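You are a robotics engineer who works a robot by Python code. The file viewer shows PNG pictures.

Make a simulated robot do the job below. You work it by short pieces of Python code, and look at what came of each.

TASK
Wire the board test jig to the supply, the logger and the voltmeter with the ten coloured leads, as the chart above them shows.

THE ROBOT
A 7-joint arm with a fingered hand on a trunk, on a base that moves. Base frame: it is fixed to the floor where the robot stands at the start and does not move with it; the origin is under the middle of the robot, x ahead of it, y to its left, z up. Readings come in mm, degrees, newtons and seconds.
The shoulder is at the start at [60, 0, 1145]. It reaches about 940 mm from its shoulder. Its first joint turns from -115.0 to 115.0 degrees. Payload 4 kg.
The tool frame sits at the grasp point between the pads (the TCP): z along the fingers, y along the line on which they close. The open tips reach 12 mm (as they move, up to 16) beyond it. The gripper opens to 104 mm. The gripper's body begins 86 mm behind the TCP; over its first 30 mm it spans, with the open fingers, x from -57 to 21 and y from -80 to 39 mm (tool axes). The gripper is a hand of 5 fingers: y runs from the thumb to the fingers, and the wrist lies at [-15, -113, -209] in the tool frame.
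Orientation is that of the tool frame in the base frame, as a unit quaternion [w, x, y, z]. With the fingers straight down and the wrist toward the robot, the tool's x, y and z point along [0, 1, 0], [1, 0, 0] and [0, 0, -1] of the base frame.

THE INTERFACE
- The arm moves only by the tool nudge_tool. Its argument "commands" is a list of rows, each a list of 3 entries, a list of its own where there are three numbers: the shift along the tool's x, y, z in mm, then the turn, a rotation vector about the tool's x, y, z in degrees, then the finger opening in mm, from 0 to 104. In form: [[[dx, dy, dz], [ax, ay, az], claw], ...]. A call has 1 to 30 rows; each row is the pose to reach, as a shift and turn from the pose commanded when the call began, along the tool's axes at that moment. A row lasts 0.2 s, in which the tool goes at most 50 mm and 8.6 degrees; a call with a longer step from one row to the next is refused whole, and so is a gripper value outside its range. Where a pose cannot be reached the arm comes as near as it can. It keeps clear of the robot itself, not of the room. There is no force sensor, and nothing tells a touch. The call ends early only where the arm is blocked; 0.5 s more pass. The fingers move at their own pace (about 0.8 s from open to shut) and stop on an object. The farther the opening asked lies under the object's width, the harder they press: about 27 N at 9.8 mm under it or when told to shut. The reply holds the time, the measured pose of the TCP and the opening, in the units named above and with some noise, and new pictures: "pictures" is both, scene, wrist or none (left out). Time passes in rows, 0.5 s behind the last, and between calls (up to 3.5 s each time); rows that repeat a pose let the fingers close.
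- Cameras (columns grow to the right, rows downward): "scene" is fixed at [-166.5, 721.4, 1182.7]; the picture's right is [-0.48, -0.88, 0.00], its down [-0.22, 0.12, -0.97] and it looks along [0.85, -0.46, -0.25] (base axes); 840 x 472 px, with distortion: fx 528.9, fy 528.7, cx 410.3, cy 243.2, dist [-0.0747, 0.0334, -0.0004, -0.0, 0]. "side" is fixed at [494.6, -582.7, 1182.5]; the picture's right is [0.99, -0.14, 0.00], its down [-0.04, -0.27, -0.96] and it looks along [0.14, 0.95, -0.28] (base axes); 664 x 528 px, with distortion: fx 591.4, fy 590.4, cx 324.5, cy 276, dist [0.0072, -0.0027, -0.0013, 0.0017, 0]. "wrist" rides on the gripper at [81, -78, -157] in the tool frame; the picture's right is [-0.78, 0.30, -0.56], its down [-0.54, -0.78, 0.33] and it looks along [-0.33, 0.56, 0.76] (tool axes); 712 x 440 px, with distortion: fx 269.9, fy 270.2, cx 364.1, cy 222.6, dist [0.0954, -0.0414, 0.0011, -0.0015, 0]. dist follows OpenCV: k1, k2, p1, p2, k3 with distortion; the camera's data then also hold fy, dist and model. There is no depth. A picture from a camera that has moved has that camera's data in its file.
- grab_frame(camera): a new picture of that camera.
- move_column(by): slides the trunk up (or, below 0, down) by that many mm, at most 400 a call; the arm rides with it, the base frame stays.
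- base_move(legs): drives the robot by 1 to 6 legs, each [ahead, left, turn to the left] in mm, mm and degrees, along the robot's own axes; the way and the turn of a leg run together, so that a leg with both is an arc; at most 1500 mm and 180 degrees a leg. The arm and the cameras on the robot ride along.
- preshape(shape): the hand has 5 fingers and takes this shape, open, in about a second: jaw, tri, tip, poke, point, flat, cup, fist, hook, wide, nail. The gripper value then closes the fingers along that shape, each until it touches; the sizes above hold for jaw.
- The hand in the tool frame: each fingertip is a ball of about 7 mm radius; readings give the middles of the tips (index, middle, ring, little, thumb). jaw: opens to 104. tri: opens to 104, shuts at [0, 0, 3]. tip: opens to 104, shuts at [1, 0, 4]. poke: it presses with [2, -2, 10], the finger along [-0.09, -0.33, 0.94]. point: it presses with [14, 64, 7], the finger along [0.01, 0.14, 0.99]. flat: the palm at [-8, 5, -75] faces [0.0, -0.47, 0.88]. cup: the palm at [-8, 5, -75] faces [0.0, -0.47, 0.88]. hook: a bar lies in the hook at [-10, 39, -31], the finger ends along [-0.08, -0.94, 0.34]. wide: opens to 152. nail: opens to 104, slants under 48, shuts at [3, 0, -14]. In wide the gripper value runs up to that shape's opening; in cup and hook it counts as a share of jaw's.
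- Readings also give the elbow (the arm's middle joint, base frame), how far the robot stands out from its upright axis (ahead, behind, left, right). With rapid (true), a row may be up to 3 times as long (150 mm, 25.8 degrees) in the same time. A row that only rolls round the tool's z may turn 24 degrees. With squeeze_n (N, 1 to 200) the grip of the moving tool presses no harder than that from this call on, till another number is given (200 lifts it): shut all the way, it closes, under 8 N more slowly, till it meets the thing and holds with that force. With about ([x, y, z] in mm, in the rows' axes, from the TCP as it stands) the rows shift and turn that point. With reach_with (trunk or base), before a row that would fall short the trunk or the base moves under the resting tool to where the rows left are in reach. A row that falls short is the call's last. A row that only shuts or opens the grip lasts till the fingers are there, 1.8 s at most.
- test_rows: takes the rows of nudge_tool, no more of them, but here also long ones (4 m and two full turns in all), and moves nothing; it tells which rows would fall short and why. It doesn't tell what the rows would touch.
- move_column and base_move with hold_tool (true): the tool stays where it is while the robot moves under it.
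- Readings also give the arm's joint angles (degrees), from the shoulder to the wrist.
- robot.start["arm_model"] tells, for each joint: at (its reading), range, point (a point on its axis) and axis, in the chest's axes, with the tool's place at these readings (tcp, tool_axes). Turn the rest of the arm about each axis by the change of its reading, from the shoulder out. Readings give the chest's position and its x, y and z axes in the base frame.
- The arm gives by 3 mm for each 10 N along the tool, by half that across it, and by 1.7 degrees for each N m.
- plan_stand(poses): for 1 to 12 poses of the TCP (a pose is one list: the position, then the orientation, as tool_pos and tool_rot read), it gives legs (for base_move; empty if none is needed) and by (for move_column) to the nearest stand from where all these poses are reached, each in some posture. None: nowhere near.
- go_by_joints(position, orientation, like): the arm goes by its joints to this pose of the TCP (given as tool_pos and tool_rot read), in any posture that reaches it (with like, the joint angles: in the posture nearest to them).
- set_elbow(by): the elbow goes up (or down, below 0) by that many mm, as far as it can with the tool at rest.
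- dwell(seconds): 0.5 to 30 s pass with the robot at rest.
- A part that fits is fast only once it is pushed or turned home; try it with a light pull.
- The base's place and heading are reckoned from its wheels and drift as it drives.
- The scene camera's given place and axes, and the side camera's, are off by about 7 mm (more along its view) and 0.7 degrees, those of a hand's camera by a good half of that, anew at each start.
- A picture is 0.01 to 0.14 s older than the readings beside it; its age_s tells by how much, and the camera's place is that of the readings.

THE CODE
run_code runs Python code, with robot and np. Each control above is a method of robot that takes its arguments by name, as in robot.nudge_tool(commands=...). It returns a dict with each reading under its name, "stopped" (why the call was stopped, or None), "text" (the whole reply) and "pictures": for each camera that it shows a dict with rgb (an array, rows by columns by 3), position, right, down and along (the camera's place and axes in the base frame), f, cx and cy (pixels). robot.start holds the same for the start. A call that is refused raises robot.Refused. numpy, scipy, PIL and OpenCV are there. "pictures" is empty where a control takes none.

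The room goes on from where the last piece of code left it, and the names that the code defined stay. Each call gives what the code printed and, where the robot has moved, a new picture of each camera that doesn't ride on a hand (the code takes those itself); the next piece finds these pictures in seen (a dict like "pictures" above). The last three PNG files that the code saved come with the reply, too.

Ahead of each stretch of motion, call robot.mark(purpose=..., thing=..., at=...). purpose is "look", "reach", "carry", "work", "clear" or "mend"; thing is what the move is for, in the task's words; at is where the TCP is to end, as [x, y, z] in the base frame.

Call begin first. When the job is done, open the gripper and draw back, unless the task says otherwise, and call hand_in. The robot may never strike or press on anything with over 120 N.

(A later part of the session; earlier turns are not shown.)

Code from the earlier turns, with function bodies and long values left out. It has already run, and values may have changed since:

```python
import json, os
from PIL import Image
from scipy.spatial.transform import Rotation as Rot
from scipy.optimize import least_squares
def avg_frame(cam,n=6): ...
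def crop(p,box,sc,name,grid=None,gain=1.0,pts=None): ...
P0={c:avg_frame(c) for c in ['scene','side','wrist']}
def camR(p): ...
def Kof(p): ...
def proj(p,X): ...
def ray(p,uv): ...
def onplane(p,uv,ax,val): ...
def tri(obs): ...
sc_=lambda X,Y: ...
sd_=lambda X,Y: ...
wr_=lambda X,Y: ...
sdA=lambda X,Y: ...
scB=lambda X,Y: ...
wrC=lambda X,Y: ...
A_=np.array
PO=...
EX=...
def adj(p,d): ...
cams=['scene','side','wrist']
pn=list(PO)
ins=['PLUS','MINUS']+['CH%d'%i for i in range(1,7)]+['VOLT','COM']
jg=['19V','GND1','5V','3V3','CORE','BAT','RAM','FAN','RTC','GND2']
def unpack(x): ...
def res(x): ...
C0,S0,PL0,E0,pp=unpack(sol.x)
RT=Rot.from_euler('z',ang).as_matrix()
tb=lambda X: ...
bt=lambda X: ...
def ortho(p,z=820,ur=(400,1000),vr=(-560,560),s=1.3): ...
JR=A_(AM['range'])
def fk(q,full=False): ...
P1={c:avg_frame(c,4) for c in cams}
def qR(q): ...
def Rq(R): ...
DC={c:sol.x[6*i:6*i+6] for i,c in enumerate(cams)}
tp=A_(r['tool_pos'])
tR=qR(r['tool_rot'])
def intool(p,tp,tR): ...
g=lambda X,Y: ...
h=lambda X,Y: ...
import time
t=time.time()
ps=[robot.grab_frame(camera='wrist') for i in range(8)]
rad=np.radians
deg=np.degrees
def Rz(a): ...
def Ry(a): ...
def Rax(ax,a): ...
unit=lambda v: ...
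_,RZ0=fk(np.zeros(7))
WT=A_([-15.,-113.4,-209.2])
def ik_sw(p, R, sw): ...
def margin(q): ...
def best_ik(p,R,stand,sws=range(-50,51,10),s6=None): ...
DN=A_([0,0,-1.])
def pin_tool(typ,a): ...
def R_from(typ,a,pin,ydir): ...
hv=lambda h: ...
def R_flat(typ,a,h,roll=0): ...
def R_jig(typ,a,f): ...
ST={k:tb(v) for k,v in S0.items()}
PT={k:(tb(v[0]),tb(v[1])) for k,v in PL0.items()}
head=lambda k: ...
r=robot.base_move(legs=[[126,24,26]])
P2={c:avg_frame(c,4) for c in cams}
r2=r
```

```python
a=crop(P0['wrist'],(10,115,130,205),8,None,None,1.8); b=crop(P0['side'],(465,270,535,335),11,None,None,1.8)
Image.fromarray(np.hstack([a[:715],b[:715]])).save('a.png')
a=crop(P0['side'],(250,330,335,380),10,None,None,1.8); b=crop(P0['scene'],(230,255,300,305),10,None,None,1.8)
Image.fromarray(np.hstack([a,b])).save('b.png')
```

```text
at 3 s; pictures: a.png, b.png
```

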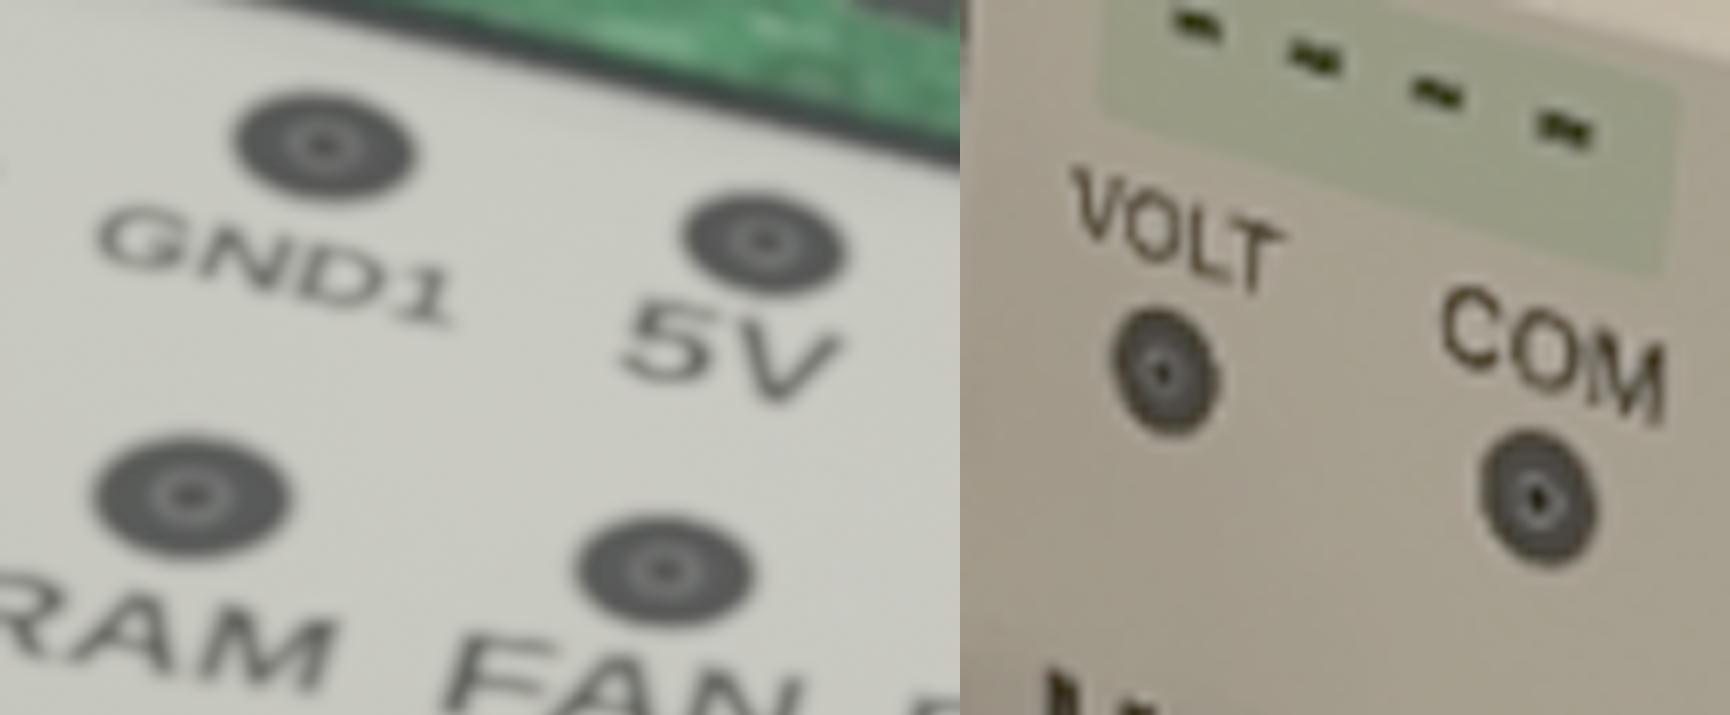

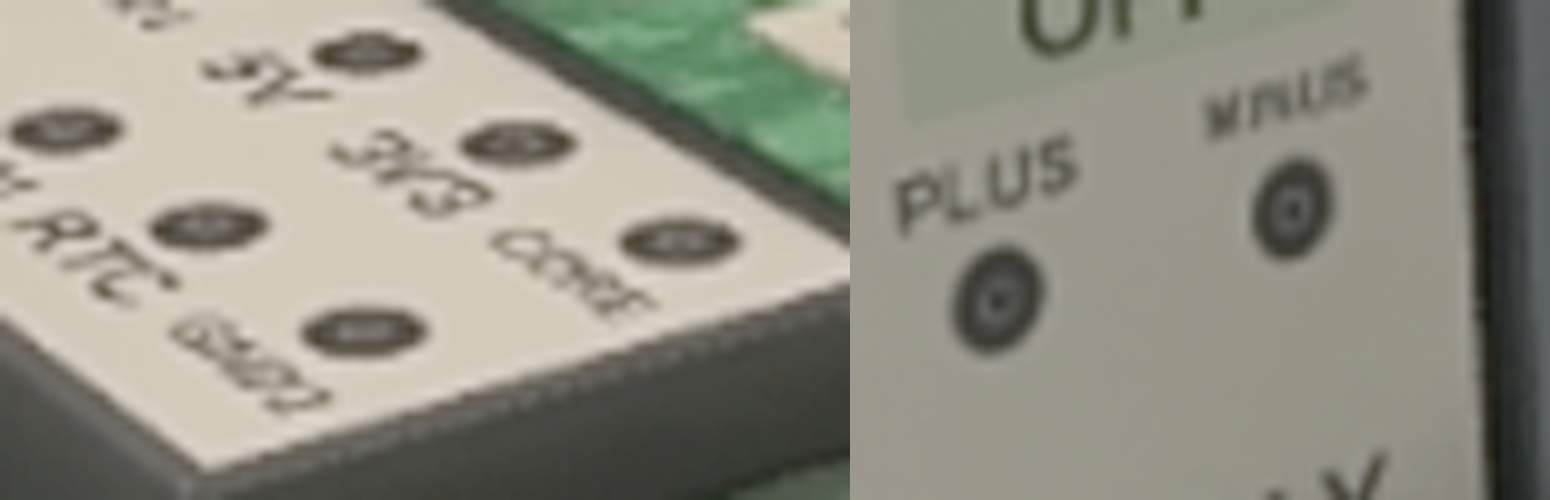

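```python
print({k:v for k,v in intool(P2['wrist'],A_(r2['tool_pos']),qR(r2['tool_rot'])).items() if k in('position','right','down','along')})
from scipy.ndimage import gaussian_filter, map_coordinates
def toT(p):
    q=dict(p)
    for k in ['position','right','down','along']: q[k]=tb(p[k])
    U,_,Vt=np.linalg.svd(camR(q)); q['right'],q['down'],q['along']=U@Vt
    return q
SN={k:(A_([-1.,0,0]) if k in ins else A_([0,0,1.])) for k in ST}
def fit_socket(p,k,X=None,search=6,dbg=False):
    X=ST[k] if X is None else X; n=SN[k]; c=proj(p,X)[0]
    cc=(X-p['position'])@camR(p).T
    if cc[2]<30 or np.hypot(cc[0],cc[1])>1.6*cc[2]: return None
    cosv=unit(p['position']-X)@n
    if cosv<0.15: return None
    e1=unit(np.cross(n,[0,1,0])); e2=np.cross(n,e1)
    rim=proj(p,X+11*(np.outer(np.cos(np.linspace(0,6.28,24)),e1)+np.outer(np.sin(np.linspace(0,6.28,24)),e2)))
    H,W=p['rgb'].shape[:2]; m=search+5
    x0,y0=np.floor(rim.min(0)).astype(int)-m; x1,y1=np.ceil(rim.max(0)).astype(int)+m
    if rim[:,0].min()<2 or rim[:,1].min()<2 or rim[:,0].max()>W-3 or rim[:,1].max()>H-3: return None
    ss=4; xs=x0+np.arange((x1-x0)*ss)/ss; ys=y0+np.arange((y1-y0)*ss)/ss
    UU,VV=np.meshgrid(xs,ys); d=ray(p,np.c_[UU.ravel(),VV.ravel()]); t=((X-p['position'])@n)/(d@n)
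    rr=np.linalg.norm(p['position']+d*t[:,None]-X,axis=1).reshape(UU.shape); rr[(t<0).reshape(UU.shape)]=99
    sig=p.get('sig',0.9)
    L=[gaussian_filter((rr<R_).astype(float),sig*ss) for R_ in (8.0,3.6,2.0)]
    msk=gaussian_filter((rr<9.3).astype(float),sig*ss)>0.12
    g=p['rgb'].astype(float).mean(2)
    sel=msk[::ss,::ss]; yy,xx=np.nonzero(sel); px=x0+xx; py=y0+yy
    def cost(s,base,ret=False):
        ix=np.clip(px+base[0],0,W-1); iy=np.clip(py+base[1],0,H-1); I=g[iy,ix]
        co=[(yy-(s[1]-base[1]))*ss,(xx-(s[0]-base[0]))*ss]
        l=[map_coordinates(a,co,order=1,mode='nearest') for a in L]
        if ret: A=np.c_[np.ones(len(I)),l[0],l[1],l[2]]
        else: A=np.c_[np.ones(len(I)),l[0]]
        w=np.linalg.lstsq(A,I,rcond=None)[0]; e=A@w-I
        return (e,w) if ret else (np.std(e)/(np.std(I)+1e-6) if w[1]<0 else 9)
    bs=min(((cost((a,b),(a,b)),a,b) for a in range(-search,search+1) for b in range(-search,search+1)))
    base=bs[1:]
    so=least_squares(lambda s:cost(s,base,True)[0],A_(base,float)+.01,diff_step=None,x_scale=1,loss='soft_l1',f_scale=3,jac=lambda s:np.stack([(cost(s+dd,base,True)[0]-cost(s-dd,base,True)[0])/.3 for dd in np.eye(2)*.15],1))
    e,w=cost(so.x,base,True)
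    return c+so.x,np.std(e)/abs(w[1]),w,cosv
for P in (P0,P2):
    P['wrist']['sig']=1.0; P['side']['sig']=.55; P['scene']['sig']=.65
RAW={'scene':toT(P0['scene']),'side':toT(P0['side'])}
for nm,p in [('scene',toT(C0['scene'])),('side',toT(C0['side'])),('w0',toT(C0['wrist'])),('w2',toT(P2['wrist']))]:
    p['sig']={'scene':.65,'side':.55}.get(nm,1.0)
    for k in ST:
        o=fit_socket(p,k,search=2 if nm!='w2' else 8)
        if o: print(nm,k,o[0],o[0]-proj(p,ST[k])[0],round(o[1],3),o[2].round(0),round(o[3],2))
```

```text
{'position': array([  81.05,  -77.88, -155.81]), 'right': array([-0.78,  0.29, -0.56]), 'down': array([-0.53, -0.78,  0.33]), 'along': array([-0.33,  0.56,  0.76])}
scene PLUS [244.35 284.63] [0.25 0.16] 0.119 [ 83. -74.  71. -93.] 0.77
scene MINUS [273.85 275.45] [0.38 0.16] 0.106 [  84.  -78.   85. -114.] 0.74
scene CH1 [308.94 264.61] [0.31 0.17] 0.097 [ 43. -25.  51. -83.] 0.7
scene CH2 [325.66 259.41] [0.18 0.21] 0.102 [ 44. -25.  56. -95.] 0.68
scene CH3 [341.24 254.57] [0.3 0.2] 0.104 [ 44. -27.  53. -73.] 0.66
scene CH4 [355.95 249.97] [0.15 0.14] 0.091 [ 44. -27.  63. -91.] 0.64
scene CH5 [369.6  245.72] [0.09 0.18] 0.083 [ 43. -26.  50. -63.] 0.63
scene CH6 [382.52 241.76] [0.01 0.23] 0.091 [ 42. -25.  52. -75.] 0.61
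scene VOLT [405.27 234.7 ] [0.16 0.21] 0.059 [  99. -107.  156. -236.] 0.58
scene COM [420.61 230.01] [0.1  0.33] 0.056 [ 107. -117.  148. -235.] 0.55
scene 19V [417.3  321.42] [0.11 0.09] 0.076 [ 160. -147.  108. -115.] 0.39
scene GND1 [432.17 313.36] [0.15 0.18] 0.083 [ 163. -152.  112.  -99.] 0.37
scene 5V [445.95 305.82] [0.19 0.13] 0.086 [ 156. -145.  119. -122.] 0.36
scene 3V3 [458.68 298.86] [0.03 0.12] 0.084 [ 163. -157.  156. -143.] 0.35
scene CORE [470.64 292.44] [0.02 0.16] 0.082 [ 163. -165.  156. -175.] 0.34
scene BAT [444.99 329.18] [0.25 0.02] 0.08 [ 150. -131.  123. -145.] 0.4
scene RAM [459.26 320.57] [0.31 0.07] 0.079 [ 167. -150.  102. -113.] 0.39
scene FAN [472.28 312.56] [0.12 0.03] 0.072 [ 168. -158.  138. -156.] 0.37
scene RTC [484.67 305.25] [0.19 0.18] 0.078 [ 164. -155.  146. -213.] 0.36
scene GND2 [496.04 298.32] [0.15 0.16] 0.082 [ 167. -162.  157. -223.] 0.34
side PLUS [318.11 246.83] [0.23 0.05] 0.104 [  96.  -99.  106. -127.] 0.54
side MINUS [335.22 252.68] [0.11 0.04] 0.109 [  92.  -92.   91. -107.] 0.57
side CH1 [360.49 261.32] [0.3  0.04] 0.128 [ 45. -27.  58. -74.] 0.6
side CH2 [374.9  266.34] [0.07 0.07] 0.124 [ 45. -24.  62. -97.] 0.61
side CH3 [390.25 271.54] [0.08 0.06] 0.148 [ 44. -23.  50. -78.] 0.63
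side CH4 [406.63 277.26] [0.11 0.11] 0.159 [ 44. -22.  53. -80.] 0.65
side CH5 [424.29 283.28] [0.12 0.14] 0.156 [ 42. -21.  43. -55.] 0.67
side CH6 [443.02 289.6 ] [0.12 0.04] 0.157 [ 41. -19.  35. -42.] 0.69
side VOLT [483.02 303.4 ] [0.18 0.26] 0.198 [ 79. -65.  53. -65.] 0.73
side COM [517.03 314.92] [0.13 0.24] 0.209 [ 82. -66.  60. -80.] 0.76
side 19V [259.18 318.77] [0.32 0.14] 0.096 [ 159. -153.  101.  -66.] 0.35
side GND1 [272.23 326.68] [0.16 0.26] 0.102 [ 156. -147.   90.  -50.] 0.36
side 5V [286.25 334.96] [0.15 0.2 ] 0.104 [ 161. -153.  102. -101.] 0.38
side 3V3 [301.28 343.99] [0.18 0.18] 0.104 [ 155. -144.  111. -127.] 0.39
side CORE [317.49 353.74] [0.19 0.18] 0.098 [ 146. -130.   98.  -93.] 0.41
side BAT [230.43 325.37] [0.15 0.03] 0.085 [ 165. -161.  105.  -65.] 0.36
side RAM [242.72 333.64] [0.07 0.06] 0.099 [ 157. -149.  109.  -80.] 0.37
side FAN [256.08 342.63] [0.23 0.16] 0.09 [ 147. -133.   91.  -62.] 0.39
side RTC [270.32 352.28] [0.09 0.13] 0.094 [ 158. -144.   99.  -95.] 0.4
side GND2 [285.92 362.79] [0.21 0.18] 0.104 [ 154. -139.   83.  -63.] 0.42
w0 CH6 [235.03  16.  ] [ 0.18 -0.02] 0.074 [ 42. -20.  28. -39.] 0.81
w0 VOLT [289.14  45.07] [0.19 0.28] 0.027 [ 94. -78.  51. -64.] 0.79
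w0 COM [322.71  63.11] [0.19 0.45] 0.023 [ 99. -83.  66. -96.] 0.77
w0 GND1 [ 50.08 132.87] [-0.01  0.21] 0.071 [ 142. -113.   44.  -48.] 0.84
w0 5V [105.17 145.06] [0.23 0.39] 0.06 [ 145. -116.   50.  -54.] 0.86
w0 3V3 [154.11 156.01] [0.28 0.27] 0.049 [ 147. -117.   52.  -59.] 0.87
w0 CORE [196.51 165.61] [0.37 0.23] 0.038 [ 150. -121.   59.  -70.] 0.87
w0 RAM [ 33.53 176.74] [0.07 0.34] 0.086 [ 140. -109.   47.  -50.] 0.88
w0 FAN [ 92.77 186.  ] [0.42 0.26] 0.072 [ 146. -115.   47.  -50.] 0.9
w0 RTC [145.42 194.2 ] [0.28 0.13] 0.059 [ 146. -115.   65.  -74.] 0.92
w0 GND2 [190.67 201.26] [0.3  0.02] 0.048 [ 152. -121.   60.  -73.] 0.92
w2 PLUS [208.69  56.41] [-0.16 -1.23] 0.063 [ 95. -77.  44. -53.] 0.66
w2 MINUS [252.2   90.37] [-0.18 -0.39] 0.052 [ 92. -77.  48. -65.] 0.69
w2 CH1 [302.18 129.45] [-0.01  0.36] 0.089 [ 45. -25.  45. -59.] 0.7
w2 CH2 [325.06 147.34] [-0.49  0.45] 0.074 [ 47. -27.  40. -52.] 0.7
w2 CH3 [346.41 163.9 ] [-0.33  0.96] 0.083 [ 48. -29.  50. -74.] 0.69
w2 CH4 [366.04 179.16] [-0.55  0.98] 0.057 [ 47. -26.  52. -80.] 0.67
w2 CH5 [389.22 200.04] [4.03 7.9 ] 0.353 [ 39. -15.  -0.  -2.] 0.66
w2 CH6 [401.88 209.45] [-0.74  4.13] 0.673 [ 27. -11. -45.  74.] 0.63
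w2 VOLT [434.84 228.13] [ 1.38 -0.17] 0.332 [31. -4. -6.  8.] 0.59
w2 COM [450.41 243.69] [-4.39 -0.44] 0.549 [ 14.  -3. -14.  28.] 0.55
w2 19V [219.4  273.93] [-1.87  0.11] 0.051 [ 141. -111.   65.  -81.] 0.97
w2 GND1 [251.8 289.3] [-2.15  0.57] 0.044 [ 146. -116.   66.  -89.] 0.96
w2 5V [281.2  303.43] [-2.1   0.94] 0.035 [ 147. -115.   72. -100.] 0.94
w2 3V3 [308.03 316.51] [-2.07  1.  ] 0.032 [ 151. -120.   66.  -85.] 0.92
w2 CORE [332.57 330.88] [-2.2  3.2] 0.326 [  78.  -63.   73. -112.] 0.88
w2 BAT [190.55 315.74] [-2.74  0.17] 0.073 [ 134. -102.   52.  -69.] 0.99
w2 RAM [227.49 330.59] [-2.66  0.68] 0.061 [ 134. -104.   55.  -78.] 0.98
w2 FAN [260.74 344.15] [-2.47  0.89] 0.053 [ 137. -107.   58.  -73.] 0.96
w2 RTC [290.88 356.73] [-2.56  0.99] 0.049 [ 138. -108.   63.  -81.] 0.93
w2 GND2 [312.28 370.8 ] [-8.7   3.36] 1.486 [  97.   16. -119.   62.] 0.9
at 3 s; pictures: none, as the robot has not moved
```

```python
def toolT(r): return tb(r['tool_pos']), RT.T@qR(r['tool_rot'])
def tipsT(r):
    p,R=toolT(r); return p+A_(r['fingertips'])@R.T
def panel(items,name,cols=None):
    ims=[]
    for it in items:
        p,c,hw,sc=it[:4]; pts=it[4] if len(it)>4 else None
        H,W=p['rgb'].shape[:2]; hw=(hw,hw) if np.isscalar(hw) else hw
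        x0=int(np.clip(round(c[0])-hw[0],0,W-2*hw[0])); y0=int(np.clip(round(c[1])-hw[1],0,H-2*hw[1]))
        ims.append(crop(p,(x0,y0,x0+2*hw[0],y0+2*hw[1]),sc,None,10 if sc>=4 else 20,1.5,pts))
    cols=cols or len(ims); rows=[]
    for i in range(0,len(ims),cols):
        h=max(m.shape[0] for m in ims[i:i+cols]); rows.append(np.hstack([np.pad(m,((0,h-m.shape[0]),(0,4),(0,0))) for m in ims[i:i+cols]]))
    w=max(m.shape[1] for m in rows); Image.fromarray(np.vstack([np.pad(m,((0,4),(0,w-m.shape[1]),(0,0))) for m in rows])).save(name)
ft=tipsT(r2)[[0,4]]
V={'scene':toT(adj(P2['scene'],DC['scene'])),'side':toT(adj(P2['side'],DC['side'])),'wrist':toT(P2['wrist'])}
its=[]
for i in (0,1):
    for c in cams:
        uv=proj(V[c],ft[i]); its.append((V[c],uv[0],15 if c!='wrist' else 30,14 if c!='wrist' else 7,uv)); print(c,uv)
panel(its,'a.png',3)
```

```text
scene [[420.69 175.22]]
side [[302.46 185.04]]
wrist [[382.16 211.13]]
scene [[483.94 181.38]]
side [[230.47 191.88]]
wrist [[329.73 368.38]]
at 3 s; pictures: a.png
```

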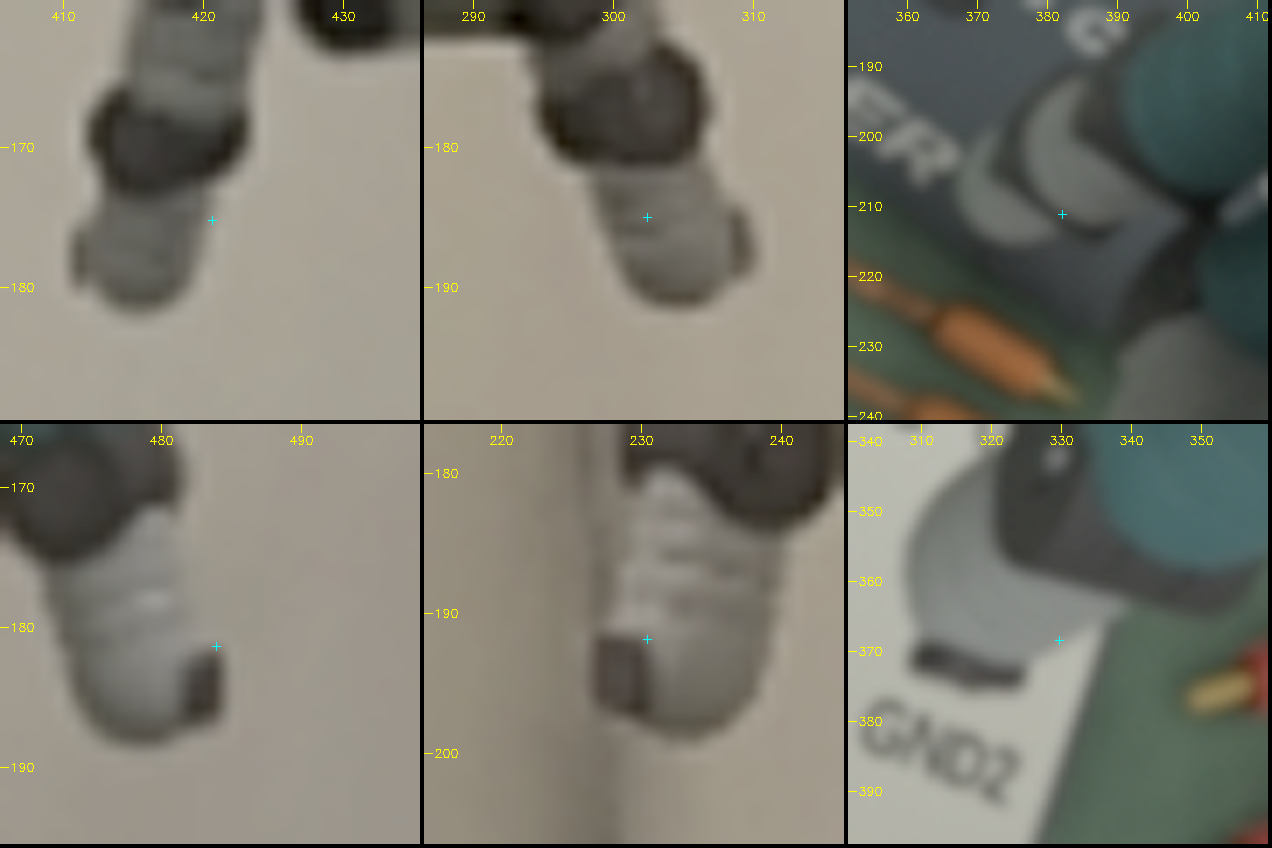

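```python
CAMT=A_([81.,-78,-157]); 
_c=A_([[-0.78,0.30,-0.56],[-0.54,-0.78,0.33],[-0.33,0.56,0.76]]); U_,_,Vt_=np.linalg.svd(_c); CAMR=U_@Vt_
def adjw(p,d,e=None):
    # d: mount correction in camera axes; e: per view correction (world)
    q=dict(p); M=camR(p); q['position']=p['position']+d[:3]@M
    M=Rot.from_rotvec(rad(d[3:6])).as_matrix()@M; q['right'],q['down'],q['along']=M
    return q if e is None else adj(q,e)
def planar(p,o):
    q=dict(p); R=Rz(o[2]); c=A_([130,0,0.])
    q['position']=R@(p['position']-c)+c+[o[0],o[1],0]
    for k in ['right','down','along']: q[k]=R@p[k]
    return q
SIG={'scene':.65,'side':.55,'wrist':1.0}
def detect(p,c,keys=None,search=3,thr=None):
    p=dict(p); p['sig']=SIG[c]; out={}
    for k in keys or ST:
        o=fit_socket(p,k,search=search)
        if o and o[1]<(thr or (0.11 if c=='wrist' else .25)) and o[2][1]<-12 and o[2][2]>0: out[k]=o[0]
    return out
FIX={c:detect(toT(C0[c]),c,search=1) for c in ['scene','side']}
WV=[dict(p=toT(P0['wrist']),obs=detect(toT(C0['wrist']),'wrist'),old=True),dict(p=toT(P2['wrist']),obs=detect(toT(P2['wrist']),'wrist',search=5),old=False)]
print([list(w['obs']) for w in WV])
r1={'tool_pos':tp,'tool_rot':Rq(tR),'fingertips':[[0.9,58.0,3.5]]*4+[[-0.4,-58.6,1.9]]}
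# fingertip observations: (camera or view index, world point, pixel, old stand?)
TIP=[]
f1=tipsT(r1); f2=tipsT(r2)
TIP+=[('side',f1[0],(280.93,226.64),True),('side',f1[4],(164.93,229.5),True),('scene',f1[0],(567.28,173.28),True),('scene',f1[4],(619.5,180.61),True)]
TIP+=[('side',f2[0],(304.7,187.4),False),('side',f2[4],(233.2,194.0),False),('scene',f2[0],(415.4,178.0),False),('scene',f2[4],(478.6,183.6),False)]
TIP+=[(1,f2[0],(375.3,207.0),False),(1,f2[4],(320.0,358.5),False)]
def socks(g):
    S={}; R=Rz(g[3])
    for i,k in enumerate(jg): S[k]=A_(g[:3])+R@A_([-g[5]*(i//5),-g[4]*(i%5-2),0])
    R=Rz(g[8])
    for i,k in enumerate(ins): S[k]=A_([g[6],0,g[7]])+R@A_([0,g[9+i],0])
    return S
G0=[619,-11.4,842,0,43,52,844.5,900.4,0]+[ST[k][1] for k in ins]
XP={k:dict(v) for k,v in EX.items()}   # free points: 'scene','side', 'wrist'(=view 0) or view index
def calib(verbose=True,x0=None):
    n=len(WV); xk=list(XP); 
    def un(x):
        C={c:adj(RAW[c],x[6*i:6*i+6]) for i,c in enumerate(['scene','side'])}; m=x[12:18]; off=x[18:21]; g=x[21:40]; zp,L=x[40:42]; o=42
        W=[]
        for w in WV:
            q=adjw(w['p'],m,x[o:o+6]); o+=6; W.append(planar(q,off) if w['old'] else q)
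        PL={}
        for k in pn: T=np.r_[x[o:o+2],zp]; PL[k]=(T,T-L*hv(x[o+2])); o+=3
        E={}
        for k in xk: E[k]=x[o:o+3]; o+=3
        return C,W,m,off,socks(g),PL,E
    def rs(x,parts=False):
        C,W,m,off,S,PL,E=un(x); get=lambda c:C[c] if c in C else W[0 if c=='wrist' else c]
        r={'pri':np.r_[x[0:3]/7,x[3:6]/.7,x[6:9]/7,x[9:12]/.7,m[:3]/4,m[3:]/.4,off/[4,4,.5]],'view':np.concatenate([x[42+6*i:48+6*i]/[.4,.4,.4,.12,.12,.12] for i in range(n)])}
        for c in C: ks=list(FIX[c]); r[c]=(proj(C[c],[S[k] for k in ks])-[FIX[c][k] for k in ks]).ravel()/.1
        for i,w in enumerate(WV):
            ks=list(w['obs'])
            if ks: r['w%d'%i]=(proj(W[i],[S[k] for k in ks])-[w['obs'][k] for k in ks]).ravel()/.15
        t=[]
        for c,X,uv,old in TIP:
            if old: X=planar({'position':X,'right':DN,'down':DN,'along':DN},off)['position']
            t.append((proj(get(c),X)[0]-uv)/(.5 if c in C else 1.0))
        r['tip']=np.concatenate(t)
        r['plug']=np.concatenate([(proj(get(c),A_(PL[k]))-A_(uv)).ravel()/.6 for k in pn for c,uv in PO[k].items()])
        r['ex']=np.concatenate([(proj(get(c),E[k])[0]-uv)/.7 for k in xk for c,uv in XP[k].items()])
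        return r if parts else np.concatenate(list(r.values()))
    x0=np.r_[np.zeros(21),G0,822,51,np.zeros(6*n),np.concatenate([[*PT[k][0][:2],head(k)] for k in pn]),np.concatenate([tb(E0[k]) if k in E0 else XP0[k] for k in xk])]
    so=least_squares(rs,x0,loss='soft_l1',f_scale=1.5,x_scale='jac',max_nfev=25)
    global CF,MOUNT,ST,PT2,CAL,ZP,ET
    C,W,m,off,S,PL,E=un(so.x); CF=C; MOUNT=m; ST=S; PT2=PL; CAL=so.x; ZP=so.x[40]; ET=E
    for w,q in zip(WV,W): w['fit']=q
    if verbose:
        sd=np.sqrt(np.diag(np.linalg.inv(so.jac.T@so.jac)))
        print('scene',so.x[:6],'side',so.x[6:12],'\nmount',m,sd[12:18],'off',off,'\njig',so.x[21:27],sd[21:24],'ins',so.x[27:40],sd[27:29],'zp,L',so.x[40:42],sd[40])
        print('views',so.x[42:42+6*n].reshape(-1,6)); R_=rs(so.x,True); print({k:round(float(np.sqrt(np.mean(v**2))),2) for k,v in R_.items()}); print('tip',R_['tip'])
calib()
print({k:v for k,v in ET.items()})
```

```text
[['CH6', 'VOLT', 'COM', 'GND1', '5V', '3V3', 'CORE', 'RAM', 'FAN', 'RTC', 'GND2'], ['PLUS', 'MINUS', 'CH1', 'CH2', 'CH3', 'CH4', '19V', 'GND1', '5V', '3V3', 'BAT', 'RAM', 'FAN', 'RTC']]
scene [-0.42 -7.83 -7.2  -0.58  0.06  0.29] side [-5.88 -0.75  5.96 -0.26  0.49 -0.57] 
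mount [ 4.59  2.99 -2.42  0.25 -0.21  0.49] [0.65 0.8  0.82 0.17 0.13 0.19] off [-0.5   1.04 -0.35] 
jig [612.49 -17.48 846.69  -0.21  42.88  51.97] [0.48 0.51 0.85] ins [ 836.13  905.28   -0.18  225.74  166.1    86.24   44.41    2.53  -39.34  -81.32 -123.06 -202.96 -262.67] [1.   0.76] zp,L [827.42  50.75] 0.9345603781179875
views [[ 0.18  0.04 -0.03  0.02 -0.07  0.03]
 [-0.17 -0.14  0.06 -0.09  0.07 -0.02]]
{'pri': 0.72, 'view': 0.4, 'scene': 0.58, 'side': 0.41, 'w0': 0.33, 'w1': 0.38, 'tip': 0.88, 'plug': 1.1, 'ex': 0.43}
tip [ 0.01  0.77  0.16  0.36 -0.49  2.08 -0.56  1.63 -0.54 -1.53 -0.41 -1.1  -0.63 -1.09 -0.28 -0.02 -0.02 -1.07 -0.21 -0.58]
{'jigFL': array([519.33,  95.32, 847.18]), 'jigFLb': array([517.68,  96.67, 823.33]), 'jigFRb': array([ 517.87, -132.07,  823.29]), 'jigBR': array([ 714.93, -131.08,  845.78]), 'metFRb': array([ 837.46, -300.88,  822.83]), 'metFRt': array([ 835.84, -300.15,  967.72]), 'supFLt': array([838.2 , 262.9 , 968.75]), 'chTR': array([ 963.72, -229.03, 1290.23]), 'chTL': array([ 966.74,  189.86, 1290.17])}
at 3 s; pictures: none, as the robot has not moved
```

```python
PT=dict(PT2); ZT=ZP-6.2
GC=A_([0.3,-0.3,3.0])   # pinch centre in tool frame
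def pose_at(X,R): return X-R@GC,R
def hand_spheres(w=20):
    S=[]
    def cap(a,b,ra,rb,nm,n=4):
        for t in np.linspace(0,1,n): S.append((A_(a)*(1-t)+A_(b)*t,ra*(1-t)+rb*t,nm))
    it=A_([.5,w/2+6.5,3]); im=A_([9,36,-80.]); ip=im+(it-im)*.55+[0,6,0]
    cap(it,ip,6.5,8,'index',6); cap(ip,im,8,10,'index')
    tt=A_([-.3,-w/2-7.3,2.5]); tbs=A_([11,-27,-90.]); tm=tbs+(tt-tbs)*.43+[0,-5,0]
    cap(tt,tm,7.3,11,'thumb',7); cap(tm,tbs,12,16,'thumb')
    for nm,m,pi,di,ti in [('mid',(-11,36,-80),(-9,35,-28),(-9,6,-29),(-9.6,-3.8,-47)),('ring',(-30,31,-82),(-27,27,-33),(-26,0,-36),(-25,-7,-56)),('lit',(-48,21,-82),(-43,17,-43),(-39,-2,-44),(-36,-8,-61))]:
        cap(m,pi,9.5,8,nm); cap(pi,di,8,7.5,nm); cap(di,ti,7.5,6.5,nm,3)
    for x in (-42,-17,8): cap((x,22,-86),(x*.6-6,-45,-122),15,18,'palm',5)
    cap((-15,-57,-134),WT,44,55,'wrist',4); S.append((A_([80,-80,-171.]),24,'cam')); cap((70,-78,-165),(20,-72,-155),6,6,'cam')
    return S
def boxes():
    return {'table':((470,-470,ZT-30),(967,1400,ZT)),'jig':((517,-132,ZT),(716,97,ST['5V'][2])),'pcb':((640,-122,ZT),(708,85,ST['5V'][2]+10)),
     'instr':((ST['CH3'][0],-301,ZT),(967,264,969)),'wall':((964,-2000,0),(1100,2000,3000)),'trunk':((-100,-190,700),(335,185,CHEST[2]-115))}
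DONE={}  # socket -> colour
CHEST=tb(r2['chest position'])
def clear(p,R,w=20,plug=None,skip=()):
    S=hand_spheres(w); Cc=p+A_([s[0] for s in S])@R.T; rr=A_([s[1] for s in S]); nm=[s[2] for s in S]
    if plug is not None:
        pp=A_([plug[0]+2*-plug[1],plug[0]-21*plug[1]]); Cc=np.vstack([Cc,p+pp@R.T]); rr=np.r_[rr,2,6.3]; nm+=['pin','plug']
    out={}
    for k,(a,b) in boxes().items():
        d=np.linalg.norm(np.maximum(0,np.maximum(A_(a)-Cc,Cc-A_(b))),axis=1)-rr
        for i in np.argsort(d)[:40]:
            if d[i]<25: out[(k,nm[i])]=min(out.get((k,nm[i]),99),d[i])
    for k in DONE:
        if k in skip: continue
        t=np.clip((Cc-ST[k])@SN[k],0,36); d=np.linalg.norm(Cc-ST[k]-np.outer(t,SN[k]),axis=1)-rr-6.3
        for i in np.argsort(d)[:20]:
            if d[i]<25: out[(k,nm[i])]=min(out.get((k,nm[i]),99),d[i])
    return out
def check(poses,w=20,plug=None,lim=12,skip=()):
    o={}
    for i,(p,R) in enumerate(poses):
        for k,d in clear(p,R,w,plug,skip).items():
            if d<o.get(k,(99,))[0]: o[k]=(round(float(d),1),i)
    return {k:v for k,v in sorted(o.items(),key=lambda t:t[1]) if v[0]<lim}
def plan(wps,vmax=45,wmax=8.0,v0=14,v1=6,acc=14,blend=25):
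    # smooth path through waypoints [(p,R)], sampled into rows
    P=[];Q=[]
    for (a,Ra),(b,Rb) in zip(wps[:-1],wps[1:]):
        rv=Rot.from_matrix(Rb@Ra.T).as_rotvec(); L=max(np.linalg.norm(b-a),deg(np.linalg.norm(rv))*vmax/wmax,.5); n=int(np.ceil(L/.5))
        t=np.arange(n)/n; P.append(a+np.outer(t,b-a)); Q.append((Rot.from_rotvec(np.outer(t,rv))*Rot.from_matrix(Ra)).as_quat())
    P=np.vstack(P+[wps[-1][0][None]]); Q=np.vstack(Q+[Rot.from_matrix(wps[-1][1]).as_quat()[None]])
    for i in range(1,len(Q)):
        if Q[i]@Q[i-1]<0: Q[i]*=-1
    N=len(P); Z=np.c_[P,Q]; cs=np.vstack([np.zeros(7),np.cumsum(Z,0)]); i=np.arange(N); h=np.minimum(np.minimum(i//2,(N-1-i)//2),int(blend*2))
    Z=(cs[i+h+1]-cs[i-h])/(2*h+1)[:,None]; P=Z[:,:3]; Q=Rot.from_quat(Z[:,3:])
    ds=np.maximum(np.linalg.norm(np.diff(P,axis=0),axis=1),deg((Q[1:]*Q[:-1].inv()).magnitude())*vmax/wmax); s=np.r_[0,np.cumsum(ds)]; L=s[-1]
    n=1
    while True:
        k=np.arange(n); v=np.minimum(vmax,np.minimum(v0+acc*k,v1+acc*(n-1-k)))
        if v.sum()>=L: break
        n+=1
    sk=np.cumsum(v)*L/v.sum(); out=[]
    for x in sk:
        j=np.interp(x,s,i); j0=min(int(j),N-2); t=j-j0
        out.append((P[j0]*(1-t)+P[j0+1]*t,Rot.from_quat(Z[j0,3:]*(1-t)+Z[j0+1,3:]*t).as_matrix()))
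    out[-1]=wps[-1]; return out
CMD=list(toolT(r2)); GRIP=104; LAST=r2; LOG=[]
def rows_of(poses,grips,cmd=None):
    p0,R0_=cmd or CMD
    if np.isscalar(grips): grips=[grips]*len(poses)
    return [[[float(x) for x in ((p-p0)@R0_).round(3)],[float(x) for x in deg(Rot.from_matrix(R0_.T@R).as_rotvec()).round(3)],float(round(g,1))] for (p,R),g in zip(poses,grips)]
def test(poses,grips=None): return robot.test_rows(commands=rows_of(poses,GRIP if grips is None else grips))['text']
def run(poses,grips=None,quiet=False,**kw):
    global CMD,GRIP,LAST
    grips=GRIP if grips is None else grips
    if np.isscalar(grips): grips=[grips]*len(poses)
    r=robot.nudge_tool(commands=rows_of(poses,grips),**kw); LAST=r; GRIP=grips[-1]
    p,R=toolT(r); CMD=list(poses[-1]); e=p-CMD[0]; er=deg(Rot.from_matrix(R@CMD[1].T).as_rotvec()); LOG.append((CMD[0],CMD[1],r))
    if r['stopped'] or np.linalg.norm(e)>8: print('!!',r['text']); CMD=[p,R]
    if not quiet: print('at',p,'err',e,er,'grip',r['grip_width'],'q',A_(r['joint angles']).round(),'tips',r['fingertips'][0],r['fingertips'][4],'chestz',r['chest position'][2])
    return r
def mark(purpose,thing,p): robot.mark(purpose=purpose,thing=thing,at=[float(x) for x in bt(p).round(1)])
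def track(poses,q=None):
    # rough forecast of the joints along the rows
    q=A_(LAST['joint angles'] if q is None else q,float); Rc=RT.T@A_(LAST['chest axes']).T; pc=tb(LAST['chest position']); out=[]
    for p,R in poses:
        cand=[]
        for sw in range(-60,61,3):
            for s in ik_sw((p-pc)@Rc,Rc.T@R,sw)[0]:
                m=np.minimum(s-JR[:,0],JR[:,1]-s)
                cand.append((np.sum((s-q)**2)+.02*sw*sw+np.sum(np.maximum(0,12-m)**2)*3,s))
        if not cand: out.append(np.full(7,np.nan)); continue
        q=min(cand,key=lambda t:t[0])[1]; out.append(q)
    return A_(out)
def grasp_pose(k,typ,a,s=19,roll=0,dz=0):
    T,Rr=PT[k]; d=unit(T-Rr); X=T-d*(15+s); X[2]=ZT+7.6+dz
    return pose_at(X,R_flat(typ,a,deg(np.arctan2(d[1],d[0])),roll))
print(ZT,PT['orange2'],PT['orange1'])
gp=grasp_pose('orange2','B',42); hp=(gp[0]+[0,0,35],gp[1])
ps=plan([CMD,(gp[0]+[-15,0,95],gp[1]),hp]); print(len(ps),check(ps+[gp],22,lim=25)); print(test(ps+[gp])); print(track(ps)[[0,-1]])
```

```text
821.2220239140547 (array([ 783.14, -155.15,  827.42]), array([ 778.22, -104.64,  827.42])) (array([ 813.43, -152.65,  827.42]), array([ 808.51, -102.14,  827.42]))
10 {('table', 'index'): (1.0, 10), ('table', 'thumb'): (1.1, 10), ('instr', 'mid'): (14.5, 9), ('instr', 'index'): (16.2, 10), ('instr', 'ring'): (19.0, 10), ('instr', 'palm'): (21.8, 9), ('pcb', 'cam'): (24.1, 10), ('jig', 'thumb'): (24.7, 10)}
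every row is in reach
fingertips at the last pose, as now bent (base frame): [[804.0, 263.0, 830.0], [738.0, 253.0, 872.0], [739.0, 246.0, 889.0], [740.0, 242.0, 901.0], [704.0, 201.0, 830.0]]
[[ -0.35   7.48   0.   121.92  -7.69  13.8    6.05]
 [-24.92  63.38 -32.93  92.86  55.56 -14.1  -60.73]]
at 3 s; pictures: scene, side
```

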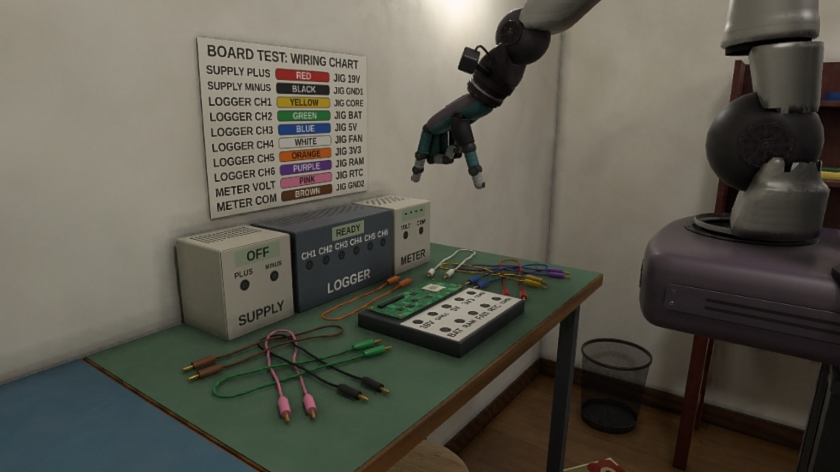

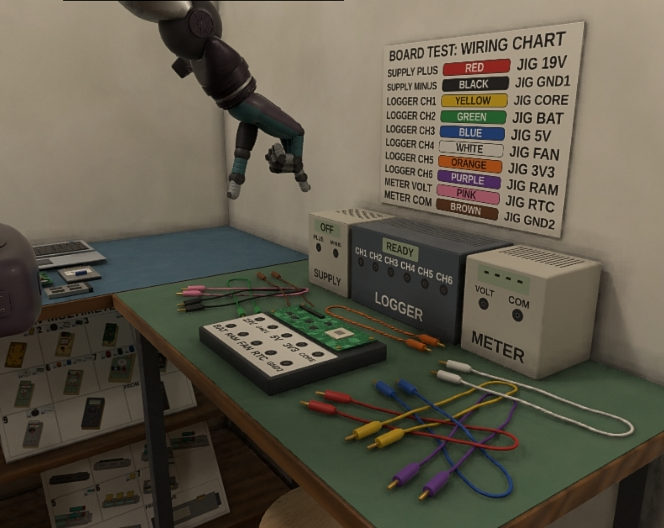

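```python
mark('reach','orange lead',gp[0])
r=run(ps,20)
def look(n=3,which=cams):
    global V,VR
    VR={c:toT(avg_frame(c,n)) for c in which}; V={}
    for c in which:
        if c=='wrist': V[c]=adjw(VR[c],MOUNT)
        else: V[c]=dict(CF[c]); V[c]['rgb']=VR[c]['rgb']
    return V
look()
print(r['text'])
p,R=toolT(r); print({k:v for k,v in intool(VR['wrist'],p,R).items() if k in('position','right','down','along')})
ft=tipsT(r)[[0,4]]; X=np.vstack([ft,PT['orange1'],PT['orange2']])
crop(V['wrist'],(0,0,712,440),2,'a.png',20,1.4,proj(V['wrist'],np.vstack([X,[ST[k] for k in ins[3:]]])))
panel([(V[c],proj(V[c],ft.mean(0)-[0,0,15])[0],hw,s,proj(V[c],X)) for c,hw,s in [('scene',30,9),('side',34,8),('wrist',45,6)]],'b.png')
```

```text
at [ 780.1  -120.58  864.  ] err [ 0.14 -1.07 -2.25] [-0.01  0.17  0.04] grip 20.3 q [-37.  73. -52.  93. -12.  -7.  22.] tips [0.1, 16.3, 3.8] [-0.2, -17.8, 2.4] chestz 1144.7
clock: 6.0
tool_pos: [754.1, 233.3, 864.0]
tool_rot: [0.312, 0.455, 0.815, -0.176]
grip_width: 20.3
shape: tip
fingertips: [[0.1, 16.3, 3.8], [-9.6, -3.8, -46.9], [-25.7, -6.8, -55.7], [-36.0, -8.4, -62.7], [-0.2, -17.8, 2.4]]
joint angles: [-36.6, 73.3, -51.6, 93.4, -12.5, -7.4, 22.3]
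elbow: [329.5, 374.7, 1240.9]
joints allow a turn about the tool's z of: [50.0, -160.0]
trunk travel left (down, up): [-725.0, 265.0]
robot x, y, heading: [117.4, 51.2, 25.4]
stands out: [696.0, 276.0, 286.0, 276.0]
chest position: [117.2, 54.1, 1144.7]
chest axes: [[0.9035, 0.4286, -0.0019], [-0.4286, 0.9035, -0.0012], [0.0012, 0.0019, 1.0]]
{'position': array([  79.96,  -76.28, -157.1 ]), 'right': array([-0.78,  0.3 , -0.56]), 'down': array([-0.53, -0.78,  0.33]), 'along': array([-0.33,  0.56,  0.76])}
at 6 s; pictures: scene, side, a.png, b.png
```

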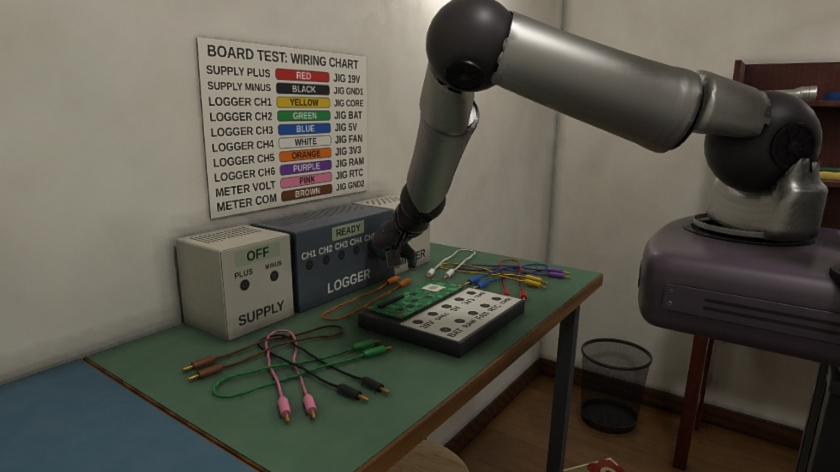

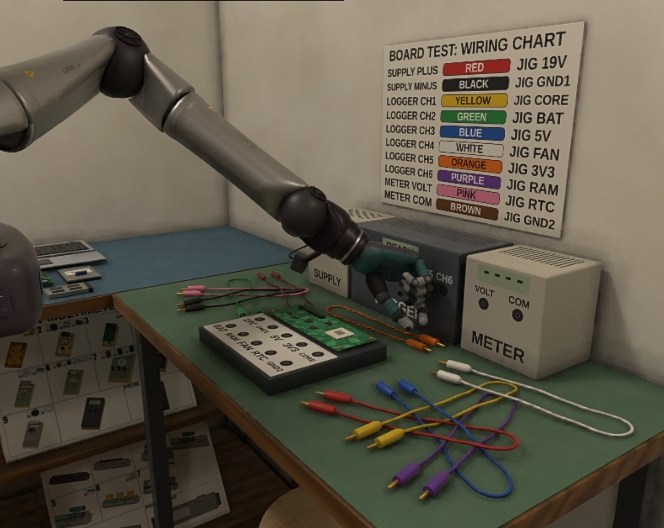

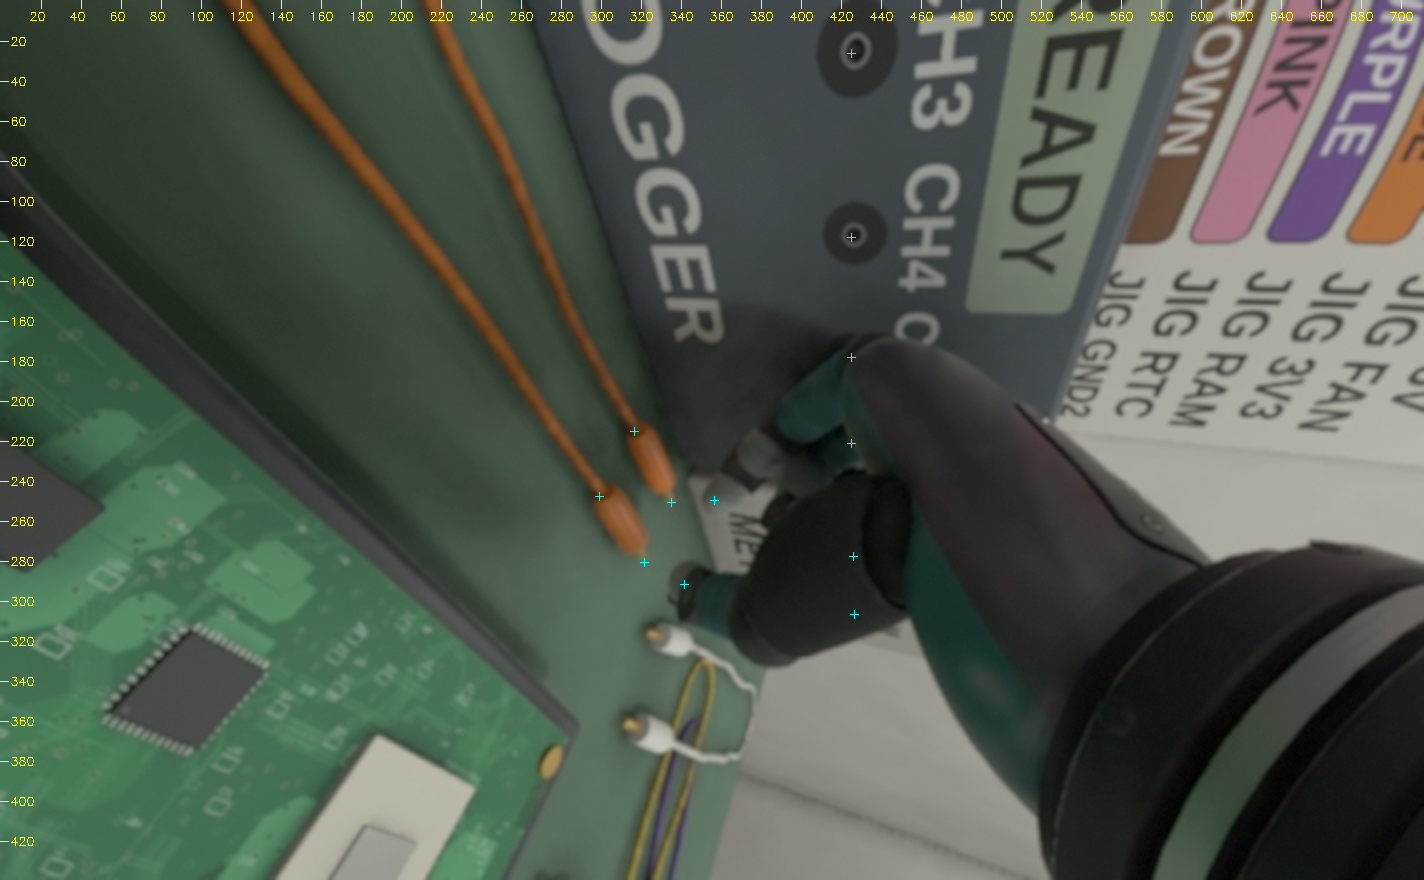

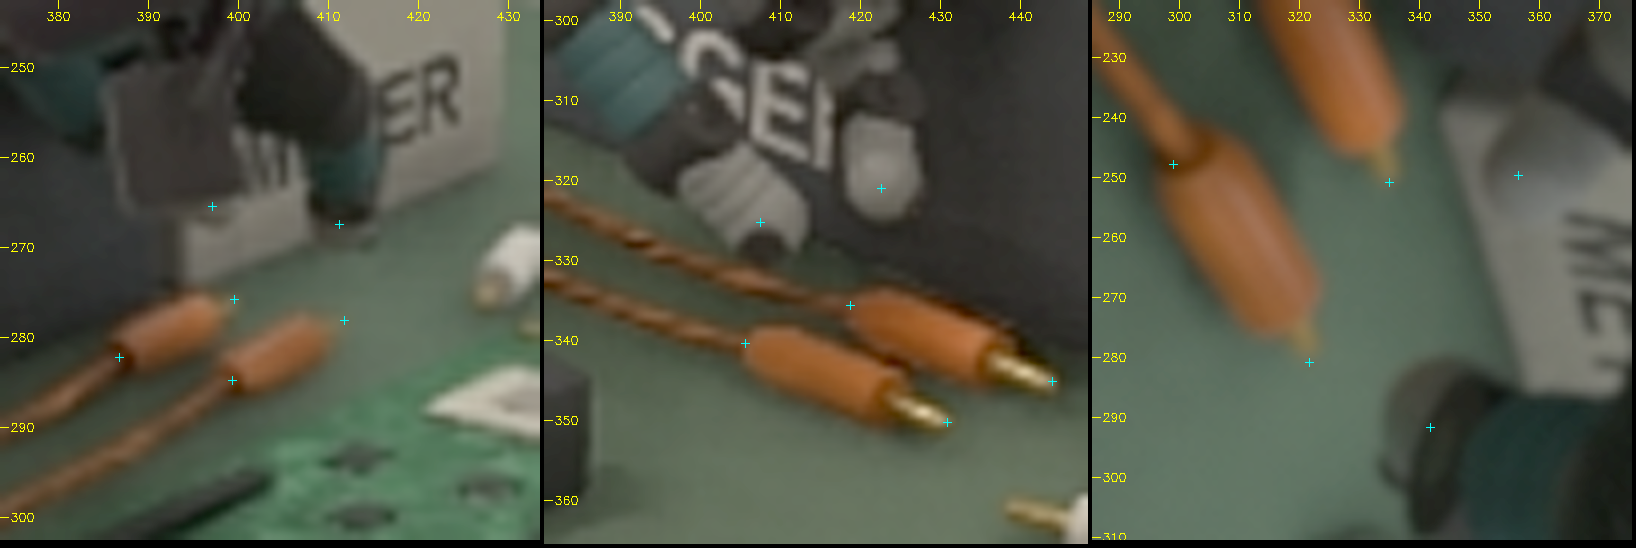

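```python
np.set_printoptions(precision=4)
r0=robot.start
MS=[]
for rr_,pw in [(r0,toT(P0['wrist'])),(r1,toT(P1['wrist'])),(r2,toT(P2['wrist'])),(r,VR['wrist'])]:
    p,R=toolT(rr_); q=intool(pw,p,R); print(q['position'],deg(Rot.from_matrix(camR(q).T@CAMR).as_rotvec())); MS.append(camR(q))
np.set_printoptions(precision=2)
U_,_,Vt_=np.linalg.svd(np.mean(MS,0)); CAMR=U_@Vt_
def wrist_from_tool(pw,rr_):
    p,R=toolT(rr_); q=dict(pw); R2=camR(pw).T@CAMR
    Rm=Rot.from_matrix([R,R2]).mean().as_matrix()
    q['position']=p+Rm@CAMT; q['right'],q['down'],q['along']=CAMR@Rm.T; return q
ob=detect(V['wrist'],'wrist',['CH3','CH4'],search=4,thr=.3); print(ob)
WV.append(dict(p=VR['wrist'],obs=ob,old=False)); 
for w,rr_ in zip(WV,[r0,r2,r]): w['rep']=w['p']; w['r']=rr_
panel([(V[c],proj(V[c],ft[i])[0],hw,s,proj(V[c],ft)) for i in (0,1) for c,hw,s in [('scene',12,16),('side',12,16),('wrist',24,8)]],'a.png',3)
panel([(V['wrist'],(310,255),40,10)],'b.png')
```

```text
[  79.889   -77.3072 -155.8038] [-0.0056  0.006   0.2734]
[  79.8684  -76.9869 -155.9262] [0.1218 0.0325 0.2796]
[  81.0481  -77.885  -155.811 ] [-0.1488  0.0561  0.2879]
[  79.9584  -76.2795 -157.1032] [-0.0237  0.0444  0.2488]
{}
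at 6 s; pictures: a.png, b.png
```

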